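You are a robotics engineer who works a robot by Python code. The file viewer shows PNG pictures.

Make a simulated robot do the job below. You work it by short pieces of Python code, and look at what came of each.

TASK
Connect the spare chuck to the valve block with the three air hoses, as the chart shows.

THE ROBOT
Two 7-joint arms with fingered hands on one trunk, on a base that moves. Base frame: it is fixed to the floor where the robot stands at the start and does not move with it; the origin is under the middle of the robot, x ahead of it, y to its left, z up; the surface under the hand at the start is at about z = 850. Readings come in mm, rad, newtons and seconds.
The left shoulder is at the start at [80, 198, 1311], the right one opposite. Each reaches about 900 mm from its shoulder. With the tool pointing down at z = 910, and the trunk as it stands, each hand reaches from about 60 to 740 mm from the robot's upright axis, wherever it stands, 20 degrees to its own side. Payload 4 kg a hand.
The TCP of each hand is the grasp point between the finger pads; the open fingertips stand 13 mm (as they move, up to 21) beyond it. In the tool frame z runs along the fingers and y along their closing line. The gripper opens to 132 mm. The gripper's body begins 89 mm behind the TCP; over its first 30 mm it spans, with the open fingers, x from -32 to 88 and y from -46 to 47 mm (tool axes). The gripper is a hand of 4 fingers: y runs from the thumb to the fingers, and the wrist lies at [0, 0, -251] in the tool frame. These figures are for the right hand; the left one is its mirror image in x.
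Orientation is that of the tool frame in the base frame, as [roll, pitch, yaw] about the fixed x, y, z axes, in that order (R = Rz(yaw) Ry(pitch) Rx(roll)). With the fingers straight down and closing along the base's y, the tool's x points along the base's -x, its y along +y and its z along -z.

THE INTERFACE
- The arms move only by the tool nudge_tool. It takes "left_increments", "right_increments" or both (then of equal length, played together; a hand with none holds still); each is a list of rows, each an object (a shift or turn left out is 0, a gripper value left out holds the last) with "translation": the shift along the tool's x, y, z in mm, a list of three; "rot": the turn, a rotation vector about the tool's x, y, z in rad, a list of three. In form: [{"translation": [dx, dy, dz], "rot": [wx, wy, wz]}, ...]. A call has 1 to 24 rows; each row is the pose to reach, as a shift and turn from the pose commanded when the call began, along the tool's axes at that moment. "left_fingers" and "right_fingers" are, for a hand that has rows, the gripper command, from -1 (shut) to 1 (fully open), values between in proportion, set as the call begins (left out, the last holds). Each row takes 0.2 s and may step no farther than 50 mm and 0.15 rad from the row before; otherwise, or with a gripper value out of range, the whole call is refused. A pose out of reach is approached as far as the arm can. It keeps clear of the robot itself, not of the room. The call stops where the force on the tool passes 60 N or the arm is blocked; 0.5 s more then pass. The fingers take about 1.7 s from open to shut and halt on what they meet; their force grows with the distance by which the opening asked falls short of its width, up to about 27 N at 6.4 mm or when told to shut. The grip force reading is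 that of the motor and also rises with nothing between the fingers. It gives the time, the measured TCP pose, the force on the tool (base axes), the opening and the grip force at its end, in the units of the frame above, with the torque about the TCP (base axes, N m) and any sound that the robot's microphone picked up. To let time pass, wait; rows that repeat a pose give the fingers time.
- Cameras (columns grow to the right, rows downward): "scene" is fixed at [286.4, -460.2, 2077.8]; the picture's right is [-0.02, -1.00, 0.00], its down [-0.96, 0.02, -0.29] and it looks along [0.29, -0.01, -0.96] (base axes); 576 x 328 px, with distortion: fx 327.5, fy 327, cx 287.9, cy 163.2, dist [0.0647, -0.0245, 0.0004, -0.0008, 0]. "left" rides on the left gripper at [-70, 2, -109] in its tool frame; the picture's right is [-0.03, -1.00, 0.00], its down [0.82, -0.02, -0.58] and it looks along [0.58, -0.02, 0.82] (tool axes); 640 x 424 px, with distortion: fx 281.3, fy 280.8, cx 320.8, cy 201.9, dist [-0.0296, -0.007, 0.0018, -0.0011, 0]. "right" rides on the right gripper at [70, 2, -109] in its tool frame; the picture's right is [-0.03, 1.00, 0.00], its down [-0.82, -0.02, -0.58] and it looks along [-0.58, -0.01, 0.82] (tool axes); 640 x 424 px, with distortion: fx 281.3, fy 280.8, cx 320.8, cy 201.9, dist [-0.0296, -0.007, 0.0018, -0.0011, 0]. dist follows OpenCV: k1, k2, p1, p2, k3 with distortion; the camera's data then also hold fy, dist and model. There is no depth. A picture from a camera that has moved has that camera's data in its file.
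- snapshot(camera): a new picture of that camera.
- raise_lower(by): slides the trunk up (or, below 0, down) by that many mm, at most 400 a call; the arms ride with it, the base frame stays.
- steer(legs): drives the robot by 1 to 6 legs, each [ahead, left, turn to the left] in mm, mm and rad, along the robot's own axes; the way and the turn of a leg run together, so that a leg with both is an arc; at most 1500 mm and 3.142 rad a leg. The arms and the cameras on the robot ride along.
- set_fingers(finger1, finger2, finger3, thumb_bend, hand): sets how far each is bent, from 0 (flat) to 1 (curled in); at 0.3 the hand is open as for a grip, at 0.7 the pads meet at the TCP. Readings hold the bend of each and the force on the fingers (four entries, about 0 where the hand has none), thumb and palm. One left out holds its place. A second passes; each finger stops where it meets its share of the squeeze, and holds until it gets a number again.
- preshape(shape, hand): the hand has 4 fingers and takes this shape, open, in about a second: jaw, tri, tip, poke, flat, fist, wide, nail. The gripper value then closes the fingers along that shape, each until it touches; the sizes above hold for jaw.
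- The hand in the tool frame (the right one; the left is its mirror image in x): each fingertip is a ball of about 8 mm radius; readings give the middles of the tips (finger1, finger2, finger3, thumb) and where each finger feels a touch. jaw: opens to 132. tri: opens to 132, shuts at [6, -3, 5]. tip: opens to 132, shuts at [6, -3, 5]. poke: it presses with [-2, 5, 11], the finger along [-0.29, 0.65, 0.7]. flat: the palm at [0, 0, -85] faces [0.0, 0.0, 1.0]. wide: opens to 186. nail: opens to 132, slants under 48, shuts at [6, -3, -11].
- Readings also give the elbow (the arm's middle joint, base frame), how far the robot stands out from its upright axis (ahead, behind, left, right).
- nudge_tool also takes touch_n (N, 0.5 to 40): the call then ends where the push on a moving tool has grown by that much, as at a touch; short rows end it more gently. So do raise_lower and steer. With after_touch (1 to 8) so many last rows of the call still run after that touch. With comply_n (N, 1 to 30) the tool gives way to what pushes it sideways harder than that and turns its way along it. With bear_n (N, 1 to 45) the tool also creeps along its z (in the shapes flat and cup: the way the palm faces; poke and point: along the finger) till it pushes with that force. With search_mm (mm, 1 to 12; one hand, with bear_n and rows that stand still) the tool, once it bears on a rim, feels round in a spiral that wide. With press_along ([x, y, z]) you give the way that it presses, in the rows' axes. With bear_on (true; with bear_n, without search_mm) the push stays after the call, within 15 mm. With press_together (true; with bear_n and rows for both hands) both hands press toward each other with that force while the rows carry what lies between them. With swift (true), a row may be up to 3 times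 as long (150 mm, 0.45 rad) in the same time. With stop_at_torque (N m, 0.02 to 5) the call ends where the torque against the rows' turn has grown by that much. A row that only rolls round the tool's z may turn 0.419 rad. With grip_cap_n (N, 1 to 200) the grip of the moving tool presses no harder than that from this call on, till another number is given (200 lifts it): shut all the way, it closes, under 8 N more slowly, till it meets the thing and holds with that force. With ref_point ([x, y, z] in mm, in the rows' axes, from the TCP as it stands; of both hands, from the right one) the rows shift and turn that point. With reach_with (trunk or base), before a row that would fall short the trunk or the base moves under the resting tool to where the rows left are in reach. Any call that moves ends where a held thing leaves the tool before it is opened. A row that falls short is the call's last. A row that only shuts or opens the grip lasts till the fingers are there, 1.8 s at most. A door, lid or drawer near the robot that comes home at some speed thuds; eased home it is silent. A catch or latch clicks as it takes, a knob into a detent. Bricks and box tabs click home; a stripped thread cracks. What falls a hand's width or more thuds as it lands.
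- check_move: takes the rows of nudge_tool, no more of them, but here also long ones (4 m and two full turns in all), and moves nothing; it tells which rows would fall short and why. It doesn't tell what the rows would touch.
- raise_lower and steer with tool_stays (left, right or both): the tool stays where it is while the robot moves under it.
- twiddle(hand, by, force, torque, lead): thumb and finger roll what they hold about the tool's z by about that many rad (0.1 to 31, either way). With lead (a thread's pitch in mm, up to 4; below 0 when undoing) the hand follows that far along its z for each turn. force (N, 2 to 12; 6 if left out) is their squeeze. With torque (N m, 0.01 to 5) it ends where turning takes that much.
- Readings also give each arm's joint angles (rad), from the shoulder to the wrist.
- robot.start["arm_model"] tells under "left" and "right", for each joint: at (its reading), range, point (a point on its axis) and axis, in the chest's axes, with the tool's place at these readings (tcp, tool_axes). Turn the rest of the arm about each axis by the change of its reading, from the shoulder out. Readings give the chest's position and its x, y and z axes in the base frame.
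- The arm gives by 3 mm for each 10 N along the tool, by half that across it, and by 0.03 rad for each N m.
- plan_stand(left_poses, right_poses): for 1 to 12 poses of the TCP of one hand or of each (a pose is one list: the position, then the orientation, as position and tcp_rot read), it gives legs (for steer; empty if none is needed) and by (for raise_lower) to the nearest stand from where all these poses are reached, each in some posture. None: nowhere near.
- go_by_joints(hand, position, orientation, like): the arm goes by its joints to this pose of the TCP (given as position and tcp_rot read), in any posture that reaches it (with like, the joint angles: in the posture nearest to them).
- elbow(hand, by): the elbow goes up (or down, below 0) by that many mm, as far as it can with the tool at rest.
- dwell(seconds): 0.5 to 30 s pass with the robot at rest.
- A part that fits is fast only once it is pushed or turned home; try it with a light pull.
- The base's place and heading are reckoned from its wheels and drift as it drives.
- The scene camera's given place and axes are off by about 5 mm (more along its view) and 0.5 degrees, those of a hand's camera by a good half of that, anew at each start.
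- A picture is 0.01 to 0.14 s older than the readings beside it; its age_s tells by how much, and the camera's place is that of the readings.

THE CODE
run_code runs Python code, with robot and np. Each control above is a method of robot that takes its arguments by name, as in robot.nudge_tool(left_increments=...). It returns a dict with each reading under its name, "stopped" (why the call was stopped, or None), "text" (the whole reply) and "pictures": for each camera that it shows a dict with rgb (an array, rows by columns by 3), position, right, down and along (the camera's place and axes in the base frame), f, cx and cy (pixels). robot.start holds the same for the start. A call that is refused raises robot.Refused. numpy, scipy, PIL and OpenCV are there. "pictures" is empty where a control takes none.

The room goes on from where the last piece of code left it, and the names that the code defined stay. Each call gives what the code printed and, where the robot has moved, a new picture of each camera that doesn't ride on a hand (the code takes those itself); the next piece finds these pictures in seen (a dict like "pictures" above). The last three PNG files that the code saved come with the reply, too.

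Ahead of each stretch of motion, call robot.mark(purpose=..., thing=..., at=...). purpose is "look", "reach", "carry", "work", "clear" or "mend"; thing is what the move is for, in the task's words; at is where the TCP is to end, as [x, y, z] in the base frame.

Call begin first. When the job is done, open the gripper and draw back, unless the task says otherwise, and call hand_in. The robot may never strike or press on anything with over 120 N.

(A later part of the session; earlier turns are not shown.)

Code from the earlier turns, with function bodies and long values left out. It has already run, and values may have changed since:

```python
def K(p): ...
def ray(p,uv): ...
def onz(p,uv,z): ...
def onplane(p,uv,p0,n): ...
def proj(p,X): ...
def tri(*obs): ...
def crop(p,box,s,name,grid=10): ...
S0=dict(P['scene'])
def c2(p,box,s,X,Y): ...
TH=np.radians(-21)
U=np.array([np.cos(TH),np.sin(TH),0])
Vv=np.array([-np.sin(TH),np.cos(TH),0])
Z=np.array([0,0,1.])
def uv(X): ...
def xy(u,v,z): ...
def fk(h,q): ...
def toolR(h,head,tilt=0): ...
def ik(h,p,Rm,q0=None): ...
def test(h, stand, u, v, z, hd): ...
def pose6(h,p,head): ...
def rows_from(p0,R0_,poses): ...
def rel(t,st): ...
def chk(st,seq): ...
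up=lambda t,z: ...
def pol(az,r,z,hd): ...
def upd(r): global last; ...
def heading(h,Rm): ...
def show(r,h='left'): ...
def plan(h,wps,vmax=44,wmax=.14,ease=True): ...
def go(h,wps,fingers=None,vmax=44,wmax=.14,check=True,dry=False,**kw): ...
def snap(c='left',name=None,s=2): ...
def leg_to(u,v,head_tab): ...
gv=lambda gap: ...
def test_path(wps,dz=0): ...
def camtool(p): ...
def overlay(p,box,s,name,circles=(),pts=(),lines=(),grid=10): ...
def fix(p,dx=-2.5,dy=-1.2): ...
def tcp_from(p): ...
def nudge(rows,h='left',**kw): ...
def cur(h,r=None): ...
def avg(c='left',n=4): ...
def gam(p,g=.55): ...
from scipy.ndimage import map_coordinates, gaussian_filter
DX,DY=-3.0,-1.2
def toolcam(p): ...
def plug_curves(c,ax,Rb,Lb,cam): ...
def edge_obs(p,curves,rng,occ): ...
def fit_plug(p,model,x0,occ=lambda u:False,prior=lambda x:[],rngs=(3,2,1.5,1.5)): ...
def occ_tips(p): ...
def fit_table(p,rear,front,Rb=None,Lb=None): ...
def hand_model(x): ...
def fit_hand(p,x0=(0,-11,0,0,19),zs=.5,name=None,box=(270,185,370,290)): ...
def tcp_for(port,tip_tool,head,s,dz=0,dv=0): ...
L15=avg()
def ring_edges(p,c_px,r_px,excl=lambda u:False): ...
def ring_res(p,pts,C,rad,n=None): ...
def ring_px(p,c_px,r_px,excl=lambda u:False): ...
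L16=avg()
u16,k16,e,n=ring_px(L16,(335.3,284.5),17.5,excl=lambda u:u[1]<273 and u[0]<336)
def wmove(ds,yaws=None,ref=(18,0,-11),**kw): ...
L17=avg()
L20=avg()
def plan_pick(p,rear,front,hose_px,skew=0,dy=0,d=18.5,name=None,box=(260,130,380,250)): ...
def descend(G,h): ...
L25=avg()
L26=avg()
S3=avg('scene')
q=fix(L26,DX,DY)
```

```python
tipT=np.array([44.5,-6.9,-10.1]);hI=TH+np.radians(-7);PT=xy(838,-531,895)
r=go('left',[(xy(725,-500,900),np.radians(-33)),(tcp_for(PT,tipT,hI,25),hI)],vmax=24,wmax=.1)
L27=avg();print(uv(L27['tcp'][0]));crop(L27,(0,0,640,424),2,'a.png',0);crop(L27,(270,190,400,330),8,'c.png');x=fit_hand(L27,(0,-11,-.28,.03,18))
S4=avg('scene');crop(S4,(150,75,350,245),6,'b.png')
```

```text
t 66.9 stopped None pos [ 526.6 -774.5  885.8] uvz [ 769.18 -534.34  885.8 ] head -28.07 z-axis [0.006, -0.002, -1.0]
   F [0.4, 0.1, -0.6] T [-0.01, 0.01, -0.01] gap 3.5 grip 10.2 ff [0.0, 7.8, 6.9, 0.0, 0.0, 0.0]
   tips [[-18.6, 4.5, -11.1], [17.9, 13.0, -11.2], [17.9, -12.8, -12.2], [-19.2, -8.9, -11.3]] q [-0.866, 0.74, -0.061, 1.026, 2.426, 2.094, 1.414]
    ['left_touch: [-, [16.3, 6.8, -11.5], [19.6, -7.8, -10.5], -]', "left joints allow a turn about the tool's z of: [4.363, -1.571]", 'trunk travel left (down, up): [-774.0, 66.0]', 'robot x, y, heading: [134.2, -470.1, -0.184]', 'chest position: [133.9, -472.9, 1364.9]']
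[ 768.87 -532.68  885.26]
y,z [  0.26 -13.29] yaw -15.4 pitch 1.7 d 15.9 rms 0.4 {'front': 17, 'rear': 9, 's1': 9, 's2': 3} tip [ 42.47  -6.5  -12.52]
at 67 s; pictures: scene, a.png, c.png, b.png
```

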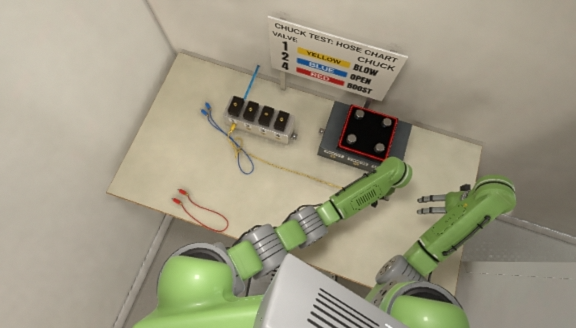

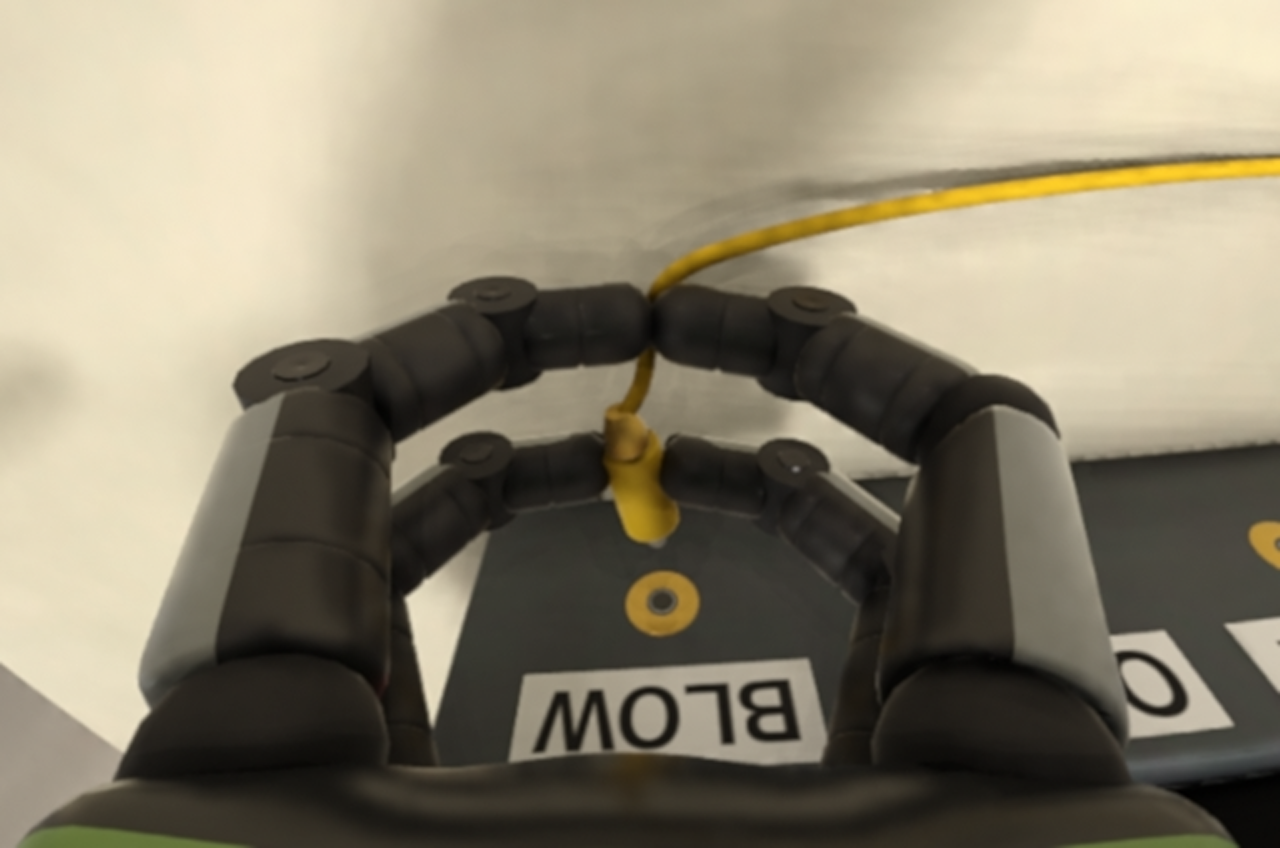

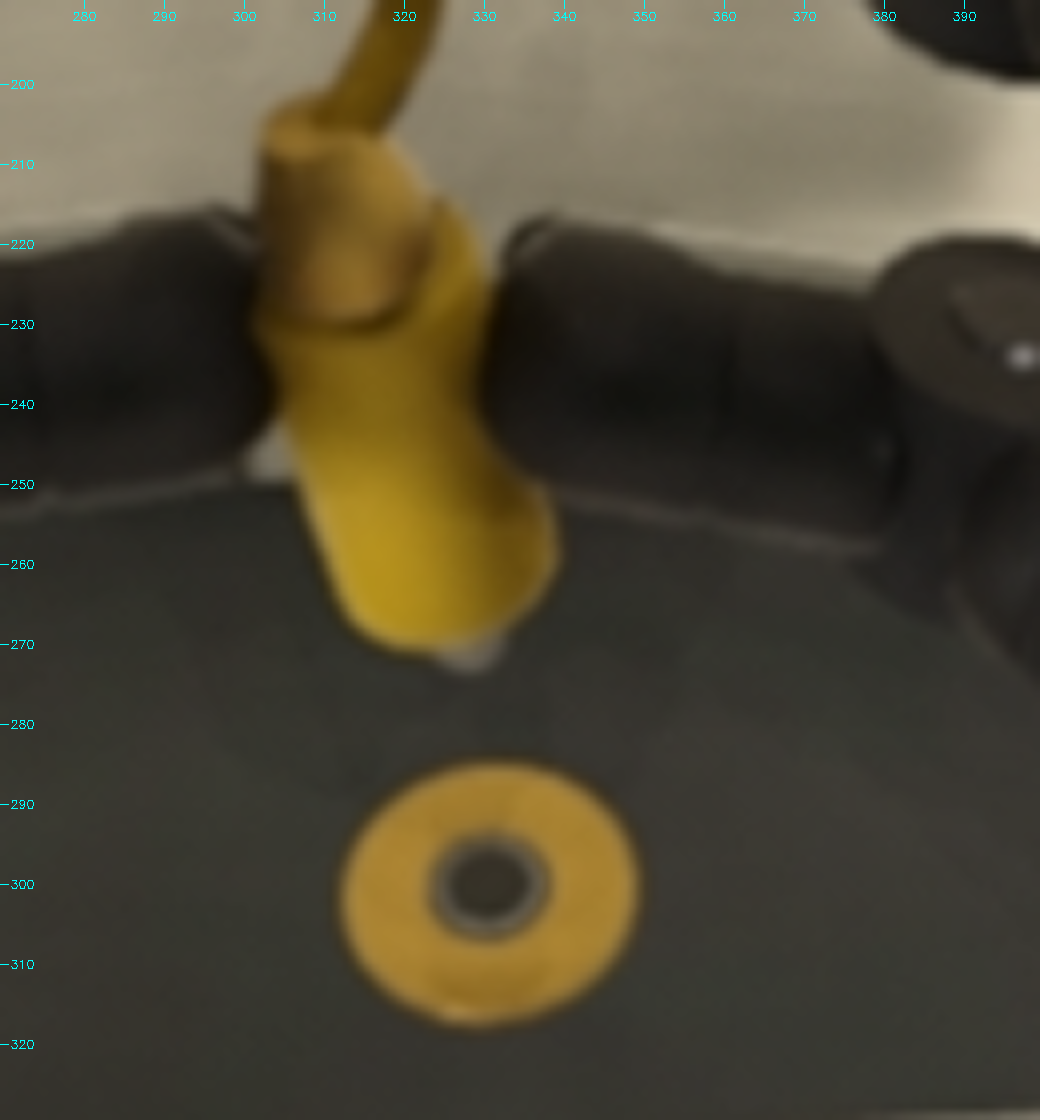

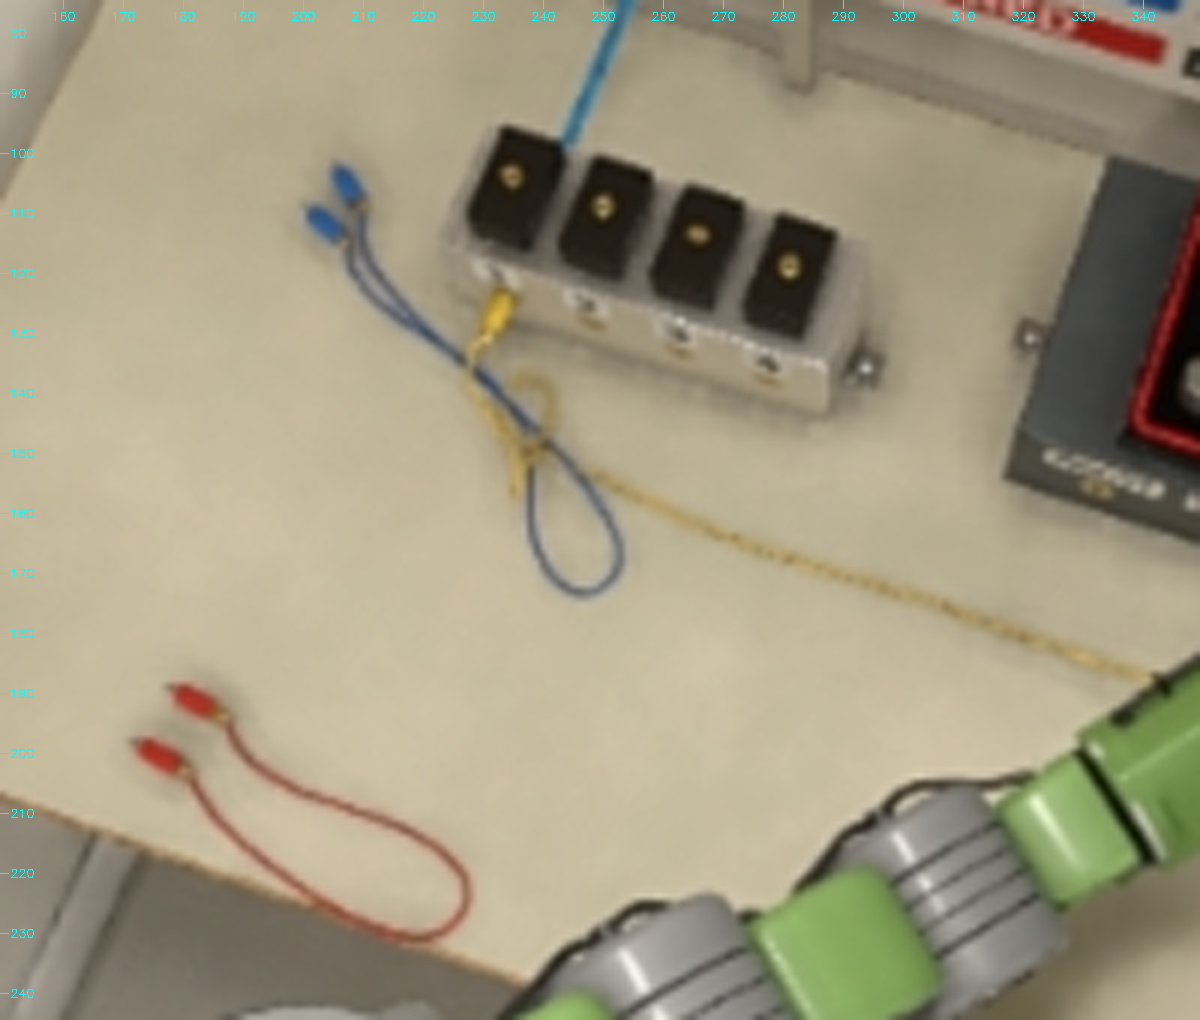

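```python
def ring_edges(p,c_px,r_px,excl=lambda u:False):
    img=p['rgb'].astype(float);pts=[]
    o=(img[...,0]-img[...,2])/(img[...,0]+img[...,2]+20)
    for a in np.linspace(0,2*np.pi,72,endpoint=False):
        d=np.array([np.cos(a),np.sin(a)]);ss=np.arange(r_px*.6,r_px*1.45,.1);q=np.array(c_px)+ss[:,None]*d
        pr=gaussian_filter(map_coordinates(o,[q[:,1],q[:,0]],order=1),4,mode='nearest');g=-np.gradient(pr);j=np.argmax(g)
        if not(0<j<len(ss)-1 and g[j]>.004): continue
        s0=ss[j]
        for it in range(2):
            s2=s0+np.arange(-3,3.01,.1);q=np.array(c_px)+s2[:,None]*d
            v=np.array([map_coordinates(img[...,c],[q[:,1],q[:,0]],order=1) for c in range(3)]).T
            a_,b_=v[:8].mean(0),v[-8:].mean(0);w=(v-b_)@(a_-b_)/((a_-b_)@(a_-b_))
            s0=s2[8]+np.clip(w[8:-8],-.2,1.2).sum()*.1-.05
        u=np.array(c_px)+s0*d
        if not excl(u): pts.append(u)
    return np.array(pts)
def ring_tool(p,c,r_,excl=lambda u:False):
    u,k,e,n=ring_px(p,c,r_,excl);return u,k,e,n
for n_,p,c,r_,ex in [('L15',L15,(351.5,299),14,lambda u:False),('L16',L16,(335.3,284.5),17.5,lambda u:u[1]<274 and u[0]<338),('L17',L17,(332.3,276.5),18,lambda u:u[1]<273 and u[0]<343),('L20',L20,(316.5,260),18,lambda u:u[1]<257),('L26',L26,(261.8,352.8),11,lambda u:False),('L27',L27,(330.5,301),17,lambda u:False)]:
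    u,k,e,n=ring_px(p,c,r_,ex);q=fix(p,DX,DY);t,Rm=p['tcp']
    print(n_,u,round(e,2),n,[(z,uv(onz(q,u,z))[:2].round(1).tolist(),round(k*np.linalg.norm(onz(q,u,z)-q['position']),2)) for z in (892,896)])
    p['ring']=(u,k)
X,e=tri((fix(L26,DX,DY),L26['ring'][0]),(fix(L27,DX,DY),L27['ring'][0]));print(uv(X),e)
print('foot',[uv(onz(fix(L27,DX,DY),u,850)) for u in [(437,239.5),(545,230),(630,225.5)]])
print('foot valve L20',[uv(onz(fix(L20,DX,DY),u,850)) for u in [(280,207.5),(370,205)]])
```

```text
L15 [351.69 299.02] 0.06 72 [(892, [835.2, 46.2], np.float64(10.52)), (896, [829.6, 46.9], np.float64(10.17))]
L16 [335.43 284.59] 0.08 61 [(892, [835.7, 44.4], np.float64(10.76)), (896, [830.6, 45.4], np.float64(10.32))]
L17 [332.03 275.83] 0.12 49 [(892, [836.1, 46.6], np.float64(10.84)), (896, [831.3, 47.6], np.float64(10.4))]
L20 [316.73 257.01] 0.15 39 [(892, [833.5, 46.0], np.float64(10.82)), (896, [829.2, 46.2], np.float64(10.39))]
L26 [261.26 352.49] 0.05 72 [(892, [843.1, -534.3], np.float64(10.68)), (896, [836.4, -529.3], np.float64(10.35))]
L27 [330.61 300.43] 0.08 72 [(892, [844.7, -533.1], np.float64(10.95)), (896, [839.0, -532.8], np.float64(10.52))]
[ 841.85 -533.04  893.36] [0.5, 0.5]
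foot [array([ 842.34, -456.73,  850.  ]), array([ 840.97, -381.7 ,  850.  ]), array([ 843.44, -317.81,  850.  ])]
foot valve L20 [array([832.22,  22.66, 850.  ]), array([832.54,  79.56, 850.  ])]
at 67 s; pictures: none, as the robot has not moved
```

```python
def port_offset(p,u,tip,zrel=0):
    t,Rm=p['tcp'];q=fix(p,DX,DY);T_=t+Rm@np.array(tip)
    return uv(onz(q,u,T_[2]+zrel)-T_)
off=port_offset(L27,L27['ring'][0],tipT);print(off)
robot.mark(purpose='work',thing='yellow hose into BLOW',at=(L27['tcp'][0]+U*(off[0]+9.5)).tolist())
corr=off[1]*Vv+0.2*Z
D=off[0]
r=wmove([corr*min(1,(i+1)/2)+U*s for i,s in enumerate([5,10,15,D-6,D-3,D-1,D+1,D+3,D+5,D+6.5])],touch_n=4)
L28=avg();print(uv(L28['tcp'][0]));crop(L28,(270,190,400,320),8,'b.png')
```

```text
[25.68 -1.58  0.  ]
t 69.5 stopped stopped in row 10 (left hand): the force on the tool changed by as much as was asked; the commanded pose now lies on the row's line, as far along as the tool got pos [ 552.8 -785.3  884.5] uvz [ 797.51 -535.03  884.5 ] head -28.13 z-axis [0.004, -0.001, -1.0]
   F [-0.5, 0.3, -0.5] T [-0.02, -0.01, -0.01] gap 3.7 grip 9.9 ff [0.1, 8.1, 7.7, 0.0, 0.0, 0.0]
   tips [[-18.6, 4.5, -11.1], [17.9, 13.0, -11.2], [17.4, -12.0, -11.7], [-19.2, -8.9, -11.3]] q [-0.838, 0.869, -0.108, 0.859, 2.494, 1.97, 1.454]
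    ['left_touch: [-, [16.8, 6.4, -11.0], [19.4, -6.6, -10.8], -]', "left joints allow a turn about the tool's z of: [4.538, -1.396]", 'trunk travel left (down, up): [-774.0, 66.0]', 'robot x, y, heading: [134.2, -470.1, -0.184]', 'chest position: [134.1, -472.9, 1364.9]', "stopped in row 10 (left hand): the force on the tool changed by as much as was asked; the commanded pose now lies on the row's line, as far along as the tool got"]
   F uvz [-0.57  0.1  -0.5 ]
[ 795.42 -534.58  885.6 ]
at 70 s; pictures: scene, b.png
```

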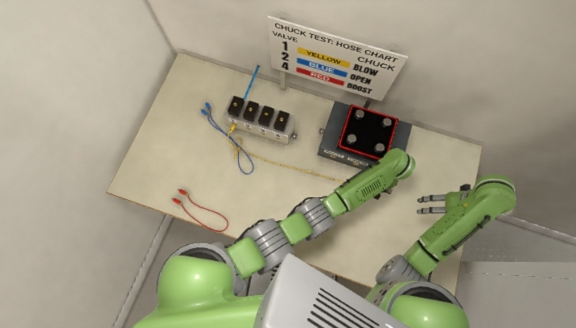

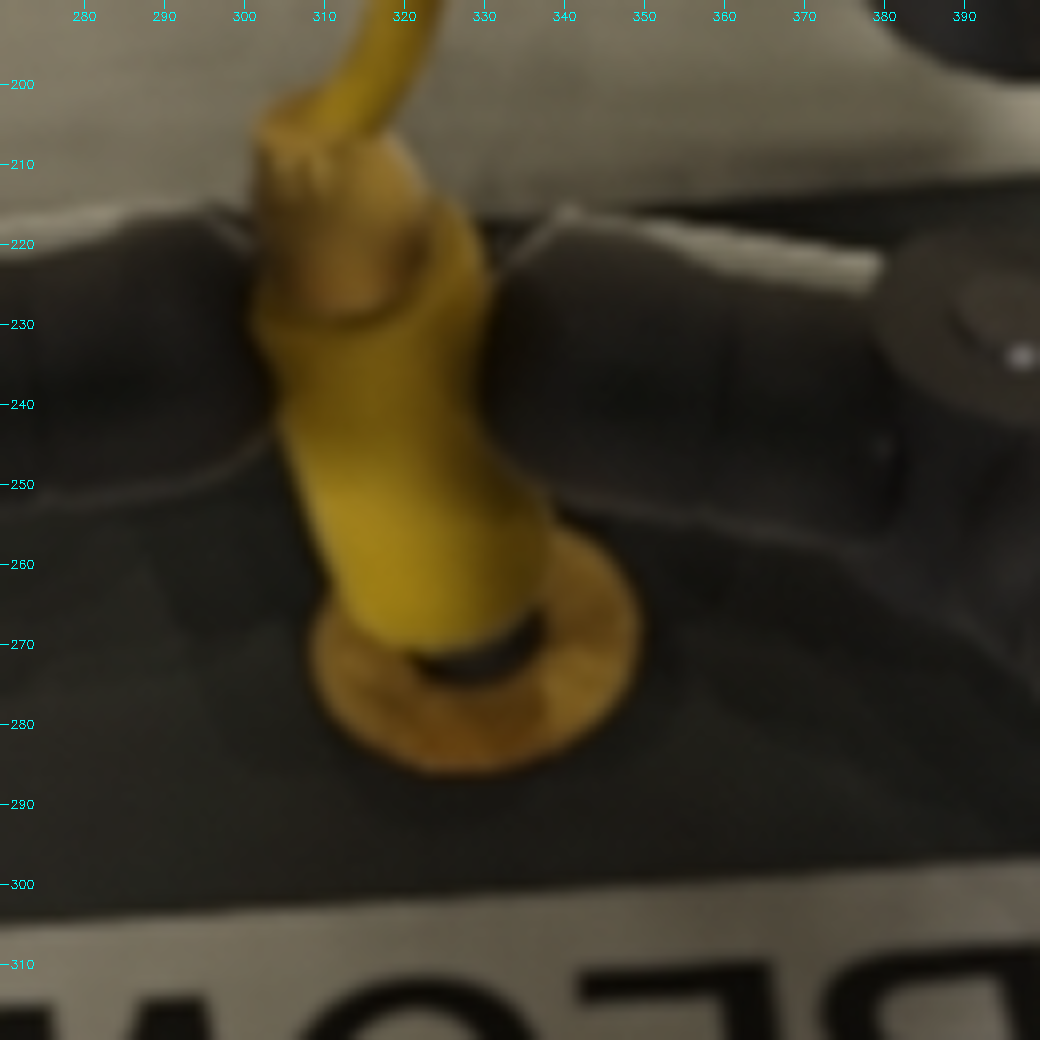

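```python
def straighten(dv,dyaw,pre=2.6,n=4,ref=(18,.5,-11)):
    return wmove([U*pre*.6]+[U*(pre*(.7+.3*(i+1)/n))+Vv*dv*(i+1)/n for i in range(n)],yaws=[0]+[np.radians(dyaw)*(i+1)/n for i in range(n)],ref=ref,left_fingers=-1,grip_cap_n=6,touch_n=12)
r=straighten(4.3,5)
L29=avg();print(uv(L29['tcp'][0]));crop(L29,(270,190,400,320),8,'a.png')
x=fit_hand(L29,(0,-11,-.05,.03,18))
```

```text
t 71.0 stopped None pos [ 554.2 -783.8  885.6] uvz [ 798.28 -533.13  885.6 ] head -23.55 z-axis [0.004, 0.001, -1.0]
   F [-4.5, 0.4, 0.6] T [-0.02, -0.07, -0.05] gap 3.4 grip 6.1 ff [0.0, 5.8, 3.2, 0.1, 0.1, 0.0]
   tips [[-17.5, 5.1, -9.9], [17.9, 13.0, -11.2], [18.2, -11.0, -12.0], [-18.5, -9.9, -11.2]] q [-0.833, 0.873, -0.108, 0.853, 2.491, 1.974, 1.529]
    ['left_touch: [-, [17.5, 9.3, -10.6], [18.7, -5.7, -11.1], -]', "left joints allow a turn about the tool's z of: [4.538, -1.396]", 'trunk travel left (down, up): [-774.0, 66.0]', 'robot x, y, heading: [134.2, -470.1, -0.184]', 'chest position: [133.9, -473.6, 1365.1]']
   F uvz [-4.34 -1.24  0.6 ]
[ 796.39 -533.01  887.46]
y,z [  2.06 -12.66] yaw -6.7 pitch 2.9 d 15.13 rms 0.41 {'front': 16, 'rear': 8, 's1': 5, 's2': 4} tip [ 42.43  -0.8  -11.42]
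at 71 s; pictures: scene, a.png
```

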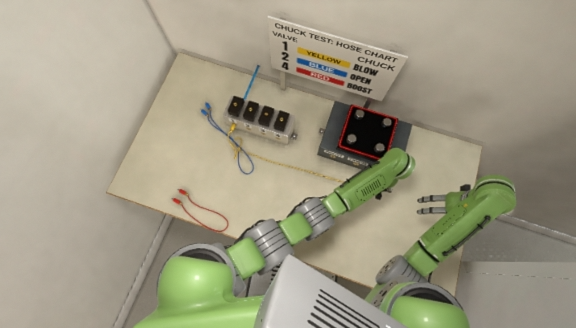

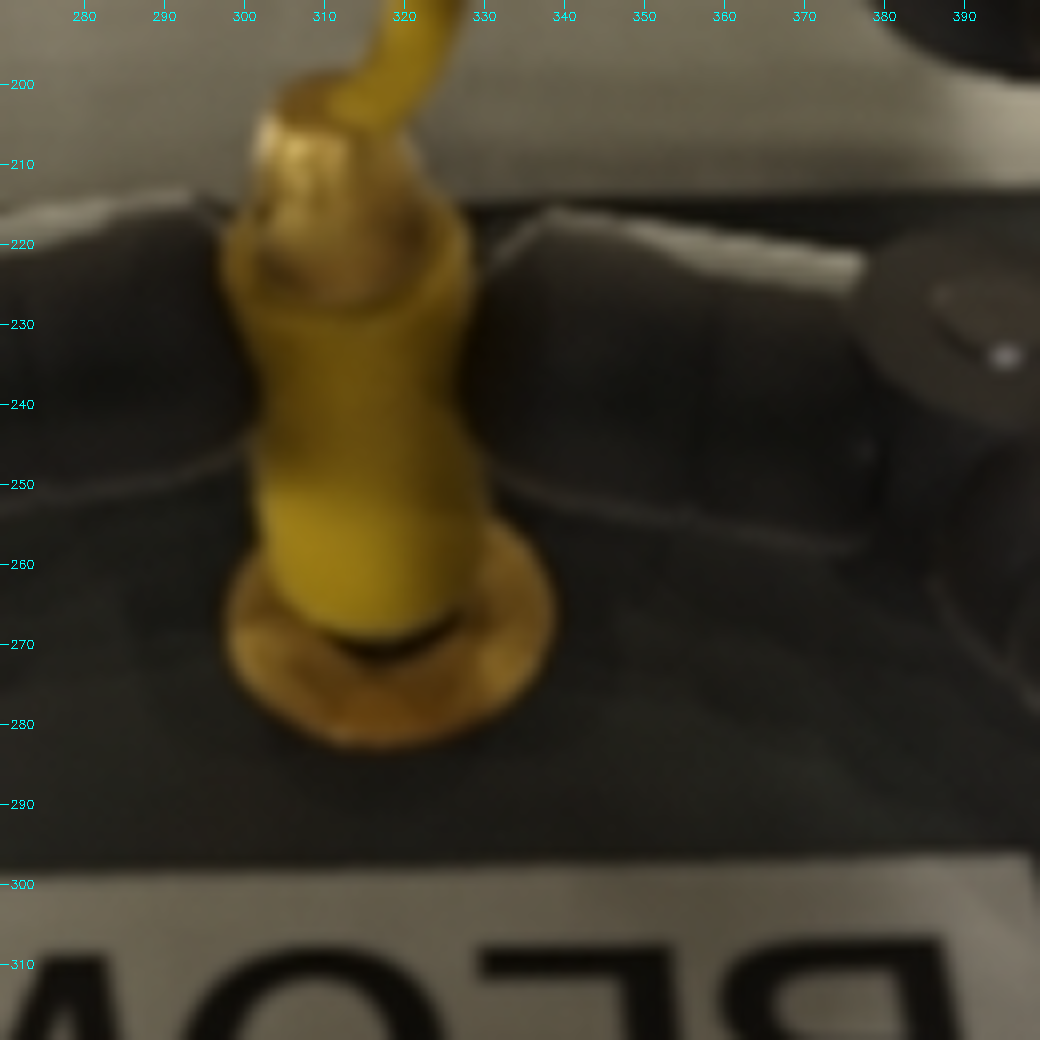

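```python
def push_home(c,depth=9.5,touch=15):
    return wmove([c*.4,c*.8]+[c+U*s for s in np.linspace(.6,depth,9)],left_fingers=-1,grip_cap_n=16,touch_n=touch)
def pull_test(r,want=4.5):
    Fu=np.array(r['left_wrist_force'])@U;s=(want-Fu)/2.7
    robot.mark(purpose='work',thing=THING+', light pull',at=(cur('left')[0]-1*U).tolist())
    return wmove([-U*s*k for k in (.3,.6,.85,1,1,1,1)])
THING='yellow hose in BLOW'
r=push_home(1.3*Vv-0.3*Z)
L30=avg();print(uv(L30['tcp'][0]));crop(L30,(270,190,400,320),8,'a.png')
if 'snap' in r['text']:
    r=pull_test(r);L31=avg();crop(L31,(270,190,400,320),8,'b.png')
```

```text
t 73.5 stopped None pos [ 556.7 -783.5  884.6] uvz [ 800.51 -531.96  884.6 ] head -23.15 z-axis [0.001, 0.001, -1.0]
   F [-15.0, 4.0, 0.5] T [-0.05, -0.17, -0.1] gap 1.6 grip 16.5 ff [0.1, 14.9, 12.7, 0.0, 0.0, 0.0]
   tips [[-18.0, 4.1, -10.2], [18.2, 13.0, -12.1], [18.3, -10.0, -12.3], [-18.7, -9.1, -10.5]] q [-0.824, 0.908, -0.124, 0.803, 2.513, 1.937, 1.543]
    ['left_touch: [-, [17.9, 8.6, -12.2], [18.8, -4.9, -11.1], -]', "left joints allow a turn about the tool's z of: [4.538, -1.396]", 'trunk travel left (down, up): [-774.0, 66.0]', 'robot x, y, heading: [134.1, -470.0, -0.184]', 'chest position: [132.1, -472.2, 1365.0]']
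   F uvz [-15.44  -1.64   0.5 ]
[ 800.57 -531.39  885.43]
at 73 s; pictures: scene, a.png
```

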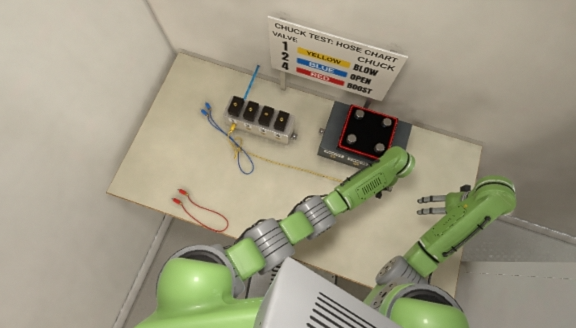

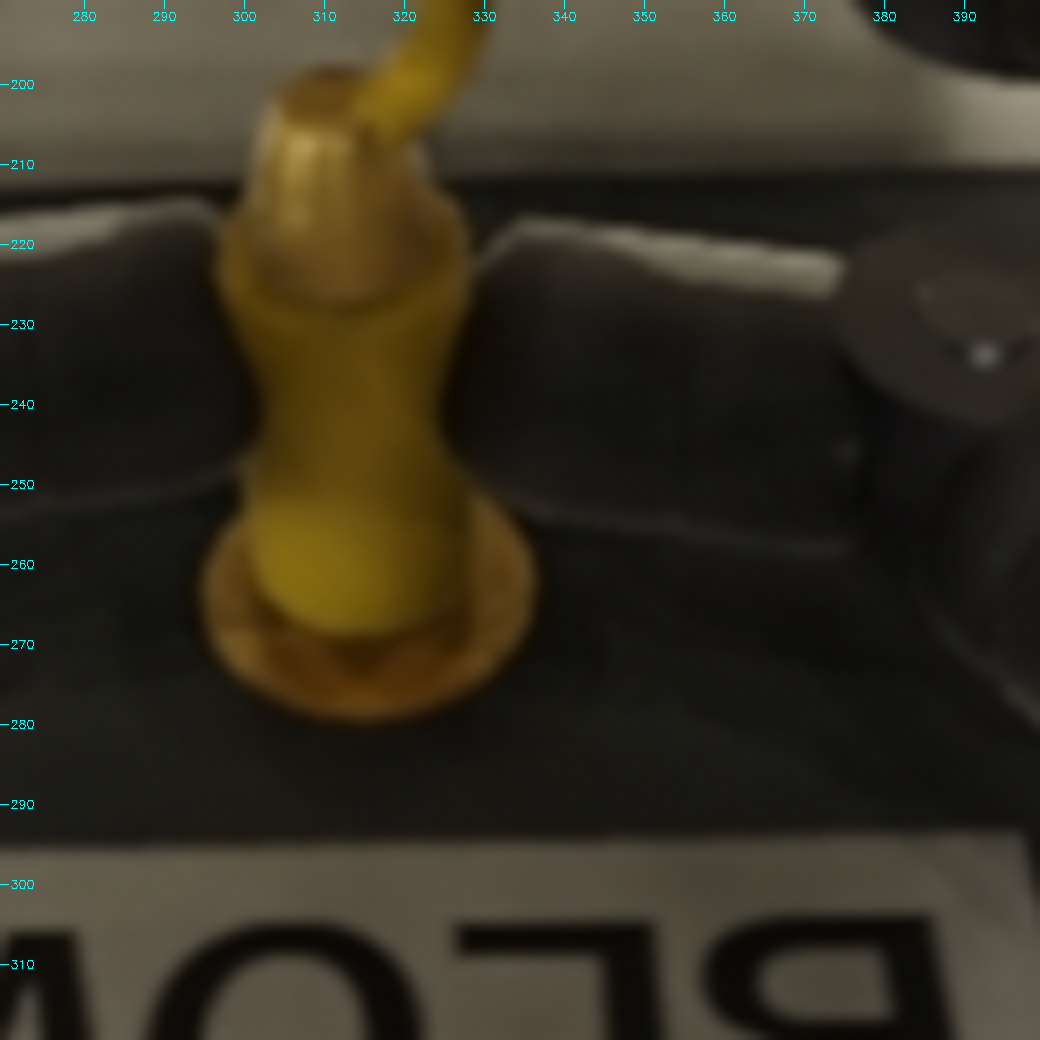

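```python
r=wmove([U*s+Vv*.5*min(1,s) for s in (0,1,2,3,4,5,6)],left_fingers=-1,grip_cap_n=21,touch_n=11)
L30=avg();print(uv(L30['tcp'][0]));crop(L30,(270,190,400,320),8,'a.png')
```

```text
t 75.2 stopped None pos [ 561.7 -785.7  884.6] uvz [ 805.96 -532.22  884.6 ] head -23.15 z-axis [0.001, 0.002, -1.0]
   F [-20.3, 6.9, 1.8] T [-0.1, -0.31, -0.08] gap 1.1 grip 20.7 ff [0.0, 19.3, 18.0, 0.1, 0.1, 0.1]
   tips [[-18.0, 4.1, -10.2], [18.2, 13.0, -12.1], [18.3, -10.0, -12.3], [-18.7, -9.1, -10.5]] q [-0.819, 0.949, -0.143, 0.745, 2.538, 1.887, 1.564]
    ['left_touch: [-, [18.3, 9.5, -11.9], [19.2, -5.1, -13.4], -]', "left joints allow a turn about the tool's z of: [4.538, -1.396]", 'trunk travel left (down, up): [-774.0, 66.0]', 'robot x, y, heading: [134.1, -470.0, -0.184]', 'chest position: [129.8, -471.5, 1364.5]', 'heard: snap']
   F uvz [-21.42  -0.83   1.8 ]
[ 806.12 -531.66  884.27]
at 75 s; pictures: scene, a.png
```

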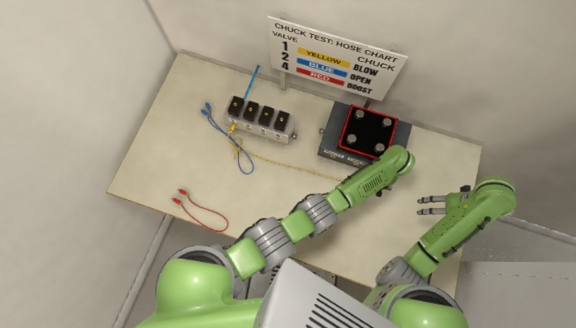

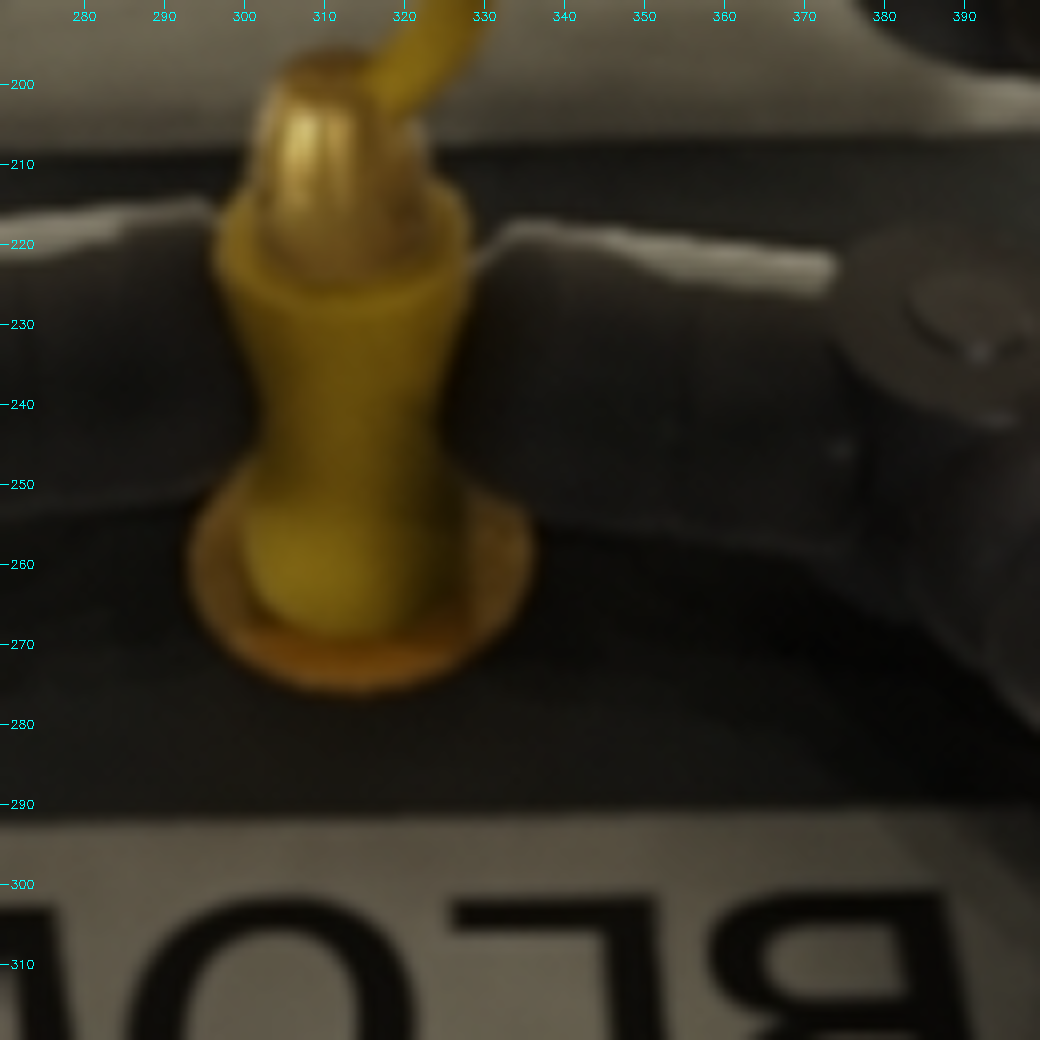

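```python
def pull_test(r,want=5,k=2.4):
    Fu=np.array(r['left_wrist_force'])@U;s=(want-Fu)/k
    robot.mark(purpose='work',thing=THING+', light pull',at=(cur('left')[0]-2*U).tolist())
    return wmove([-U*s*k_ for k_ in (.3,.6,.85,1,1,1,1)])
r=pull_test(r);L31=avg();print(uv(L31['tcp'][0]));crop(L31,(270,190,400,320),8,'b.png')
```

```text
t 76.7 stopped None pos [ 561.  -785.7  885.9] uvz [ 805.31 -532.47  885.9 ] head -23.09 z-axis [0.001, 0.002, -1.0]
   F [-0.1, -0.9, -1.4] T [0.05, 0.06, -0.06] gap 1.0 grip 21.1 ff [0.0, 18.8, 16.1, 0.0, 0.1, 0.1]
   tips [[-18.0, 4.1, -10.2], [17.9, 13.7, -10.7], [18.3, -10.0, -12.3], [-18.7, -9.1, -10.5]] q [-0.824, 0.901, -0.117, 0.812, 2.506, 1.943, 1.543]
    ['left_mean force: [-0.64, -1.59, -2.13]', 'left_touch: [-, [17.2, 9.4, -10.9], [19.4, -5.3, -11.1], -]', 'right_mean force: [-0.41, 0.05, -0.38]', "left joints allow a turn about the tool's z of: [4.538, -1.396]", 'trunk travel left (down, up): [-774.0, 66.0]', 'robot x, y, heading: [134.4, -470.1, -0.184]', 'chest position: [134.6, -475.3, 1363.6]']
   F uvz [-0.03 -1.71 -2.13]
[ 803.92 -531.01  885.51]
at 77 s; pictures: scene, b.png
```

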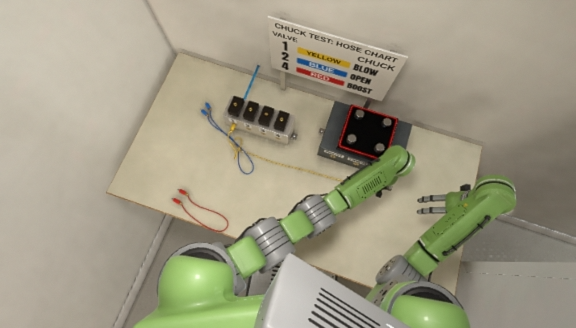

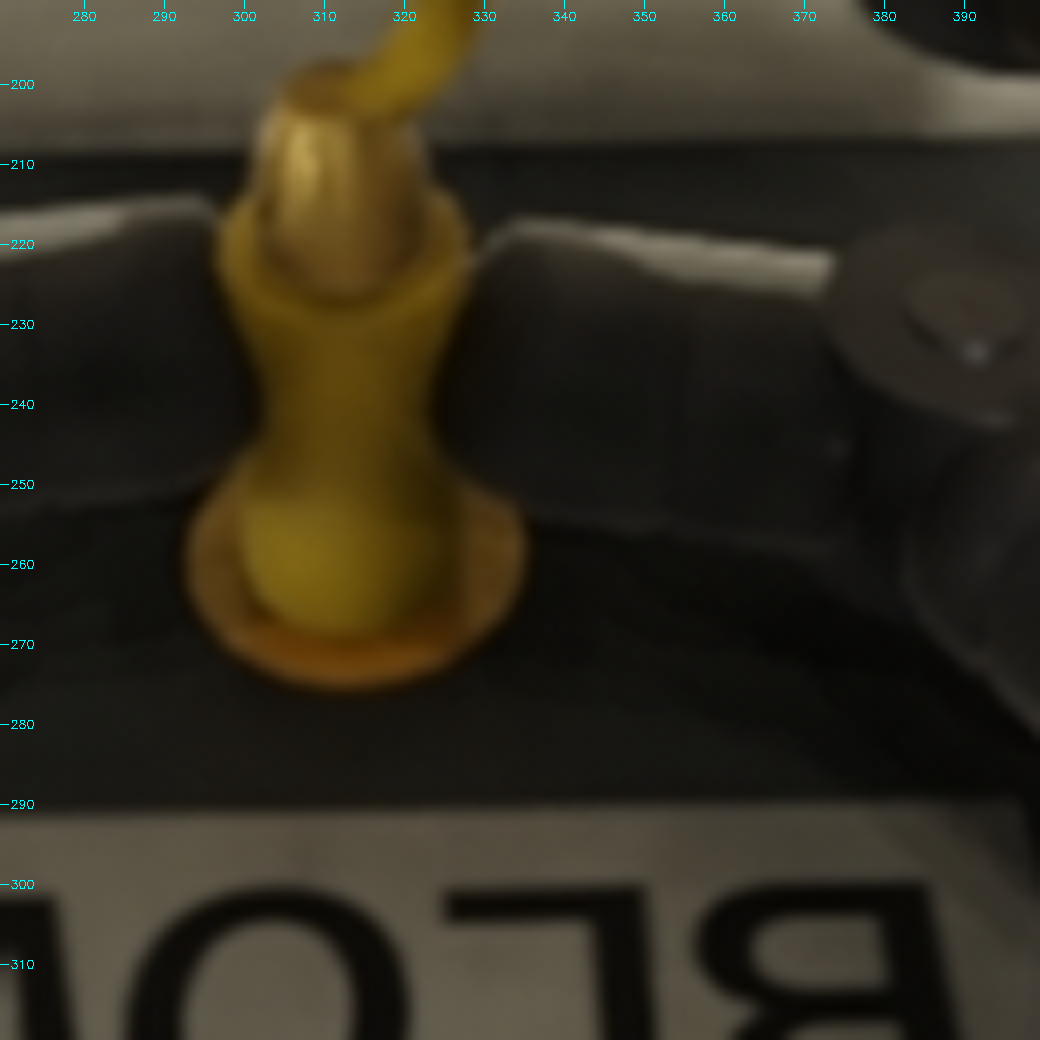

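```python
r=wmove([-U*s-Z*.3*s/3 for s in (1.5,2.8,2.8,2.8,2.8)])
L31=avg();print(uv(L31['tcp'][0]));crop(L31,(270,190,400,320),8,'b.png')
S5=avg('scene',8);crop(S5,(185,90,285,185),11,'a.png')
```

```text
t 78.2 stopped None pos [ 559.3 -783.6  885.5] uvz [ 802.97 -531.12  885.5 ] head -23.15 z-axis [0.001, 0.002, -1.0]
   F [3.3, -5.2, -2.8] T [0.06, 0.06, -0.12] gap 0.9 grip 21.1 ff [0.0, 19.5, 15.7, 0.0, 0.0, 0.1]
   tips [[-18.0, 4.1, -10.2], [17.9, 13.7, -10.7], [18.3, -10.0, -12.3], [-18.7, -9.1, -10.5]] q [-0.824, 0.887, -0.11, 0.831, 2.498, 1.96, 1.532]
    ['left_mean force: [3.64, -5.14, -1.72]', 'left_touch: [-, [18.8, 8.5, -10.8], [18.9, -5.0, -11.0], -]', 'right_mean force: [-0.48, 0.02, 0.2]', "left joints allow a turn about the tool's z of: [4.538, -1.396]", 'trunk travel left (down, up): [-774.0, 66.0]', 'robot x, y, heading: [134.3, -470.1, -0.184]', 'chest position: [136.6, -475.2, 1364.6]']
   F uvz [ 5.24 -3.49 -1.72]
[ 803.63 -529.05  885.98]
at 78 s; pictures: scene, b.png, a.png
```

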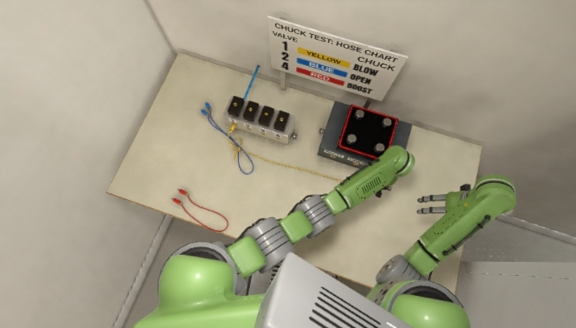

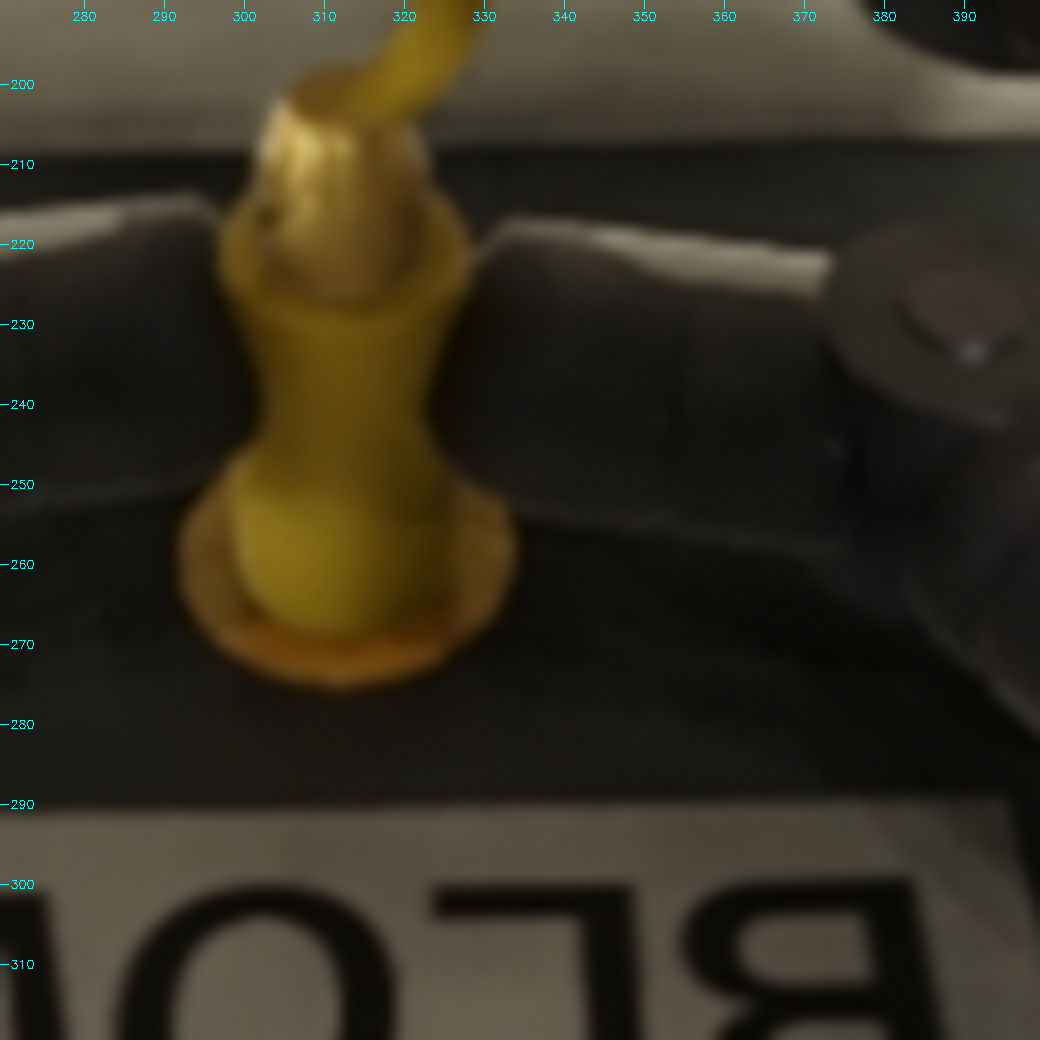

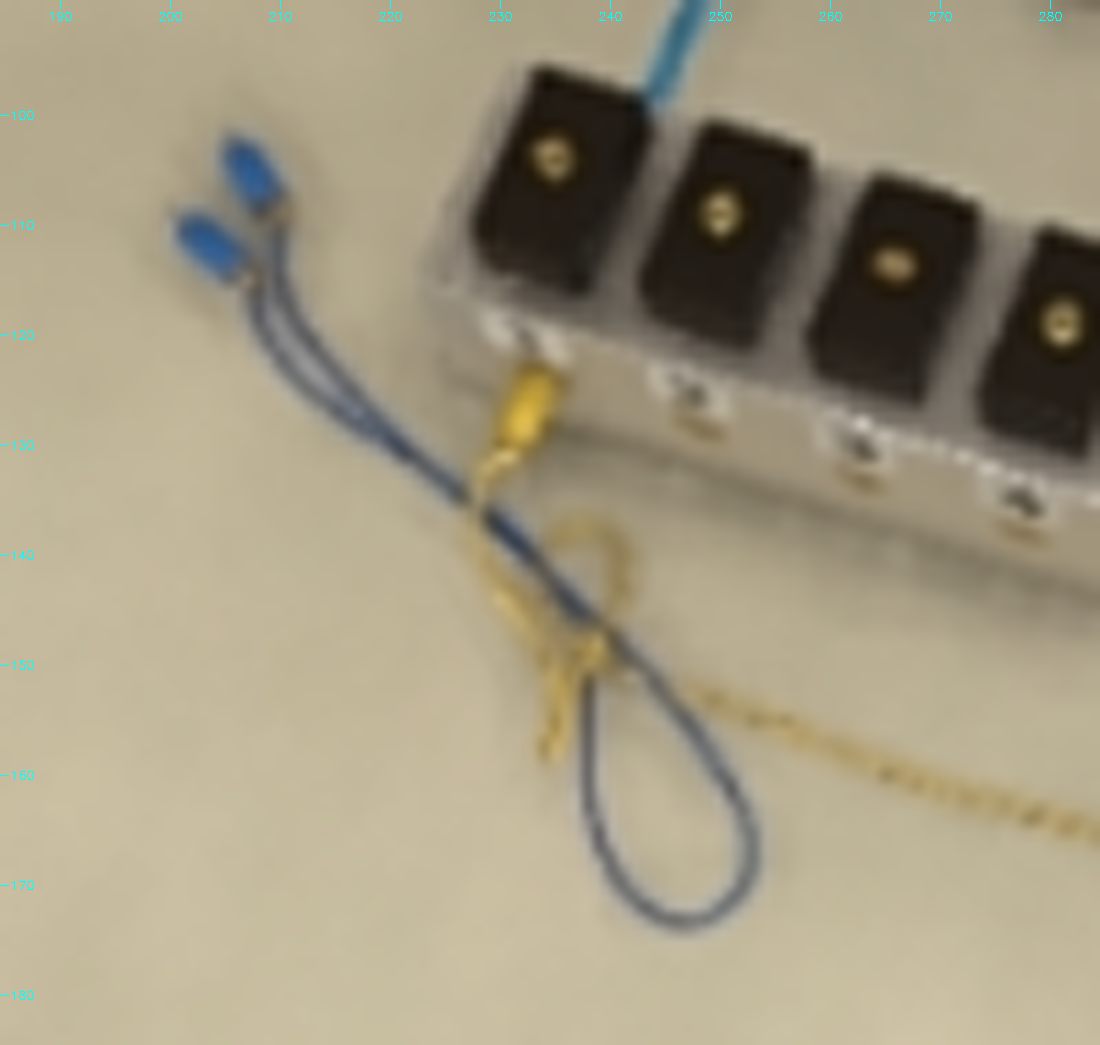

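```python
def sc(px,z=853):
    a=uv(onz(S0,px,z));return a+[-16.5+(44-a[1])*7/583,2+(44-a[1])*4/583,0]
for n_,k in dict(b2=(207.3,105.5),b2n=(209.7,109.3),b2t=(205.3,102),b1=(203.6,112),b1n=(207,115),b1t=(200.5,108.8),knot=(238,148),loop=(246.5,173.5),hair=(234,158)).items(): print(n_,sc(k,857))
t,Rm=cur('left')
robot.mark(purpose='clear',thing='yellow hose in BLOW',at=(t+22*Z-4*U).tolist())
r=wmove([2.2*U-1.3*Vv-.6*Z]*3+[1*U+3*Z-1.3*Vv],left_fingers=gv(32))
t,Rm=cur('left')
robot.mark(purpose='reach',thing='blue hose',at=xy(815,150,860).tolist())
r=go('left',[(t+22*Z-8*U,np.radians(-23)),(xy(745,-420,940),np.radians(-15)),(xy(735,-160,950),np.radians(5)),(xy(745,22,945),np.radians(24))])
L32=avg();crop(L32,(0,0,640,424),2,'a.png',0);crop(L32,(180,0,480,200),5,'b.png',20)
```

```text
b2 [878.38 189.06 857.  ]
b2n [866.25 173.31 857.  ]
b2t [889.92 202.86 857.  ]
b1 [846.6  191.49 857.  ]
b1n [839.29 173.47 857.  ]
b1t [855.2  208.81 857.  ]
knot [752.25   3.92 857.  ]
loop [667.65 -65.56 857.  ]
hair [708.69   2.98 857.  ]
t 79.6 stopped None pos [ 558.4 -783.7  887.8] uvz [ 802.16 -531.53  887.8 ] head -23.09 z-axis [0.002, 0.003, -1.0]
   F [0.3, 0.2, -0.2] T [0.02, 0.0, 0.02] gap 32.7 grip 0.1 ff [0.0, 0.1, 0.1, 0.0, 0.1, 0.0]
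   tips [[-18.1, 24.3, -10.4], [18.1, 23.9, -10.3], [18.2, -24.1, -10.0], [-18.2, -24.5, -10.6]] q [-0.827, 0.885, -0.105, 0.834, 2.494, 1.969, 1.532]
    ["left joints allow a turn about the tool's z of: [4.538, -1.396]", 'trunk travel left (down, up): [-774.0, 66.0]', 'robot x, y, heading: [134.2, -470.0, -0.184]', 'chest position: [134.0, -473.4, 1365.2]']
   F uvz [ 0.21  0.29 -0.2 ]
t 83.4 stopped None pos [ 703.2 -243.5  943.7] uvz [743.76  24.68 943.7 ] head 24.06 z-axis [-0.003, -0.003, -1.0]
   F [-0.1, 0.7, 0.8] T [-0.01, 0.0, 0.02] gap 32.4 grip 0.1 ff [0.1, 0.0, 0.1, 0.0, 0.1, 0.0]
   tips [[-18.1, 24.3, -10.4], [18.1, 23.9, -10.3], [18.2, -24.1, -10.0], [-18.2, -24.5, -10.6]] q [0.288, 0.162, 0.562, 1.292, 1.986, 2.71, 0.73]
    ["left joints allow a turn about the tool's z of: [4.189, -2.269]", 'trunk travel left (down, up): [-774.0, 66.0]', 'robot x, y, heading: [134.2, -470.1, -0.184]', 'chest position: [135.7, -471.6, 1364.5]']
at 83 s; pictures: scene, a.png, b.png
```

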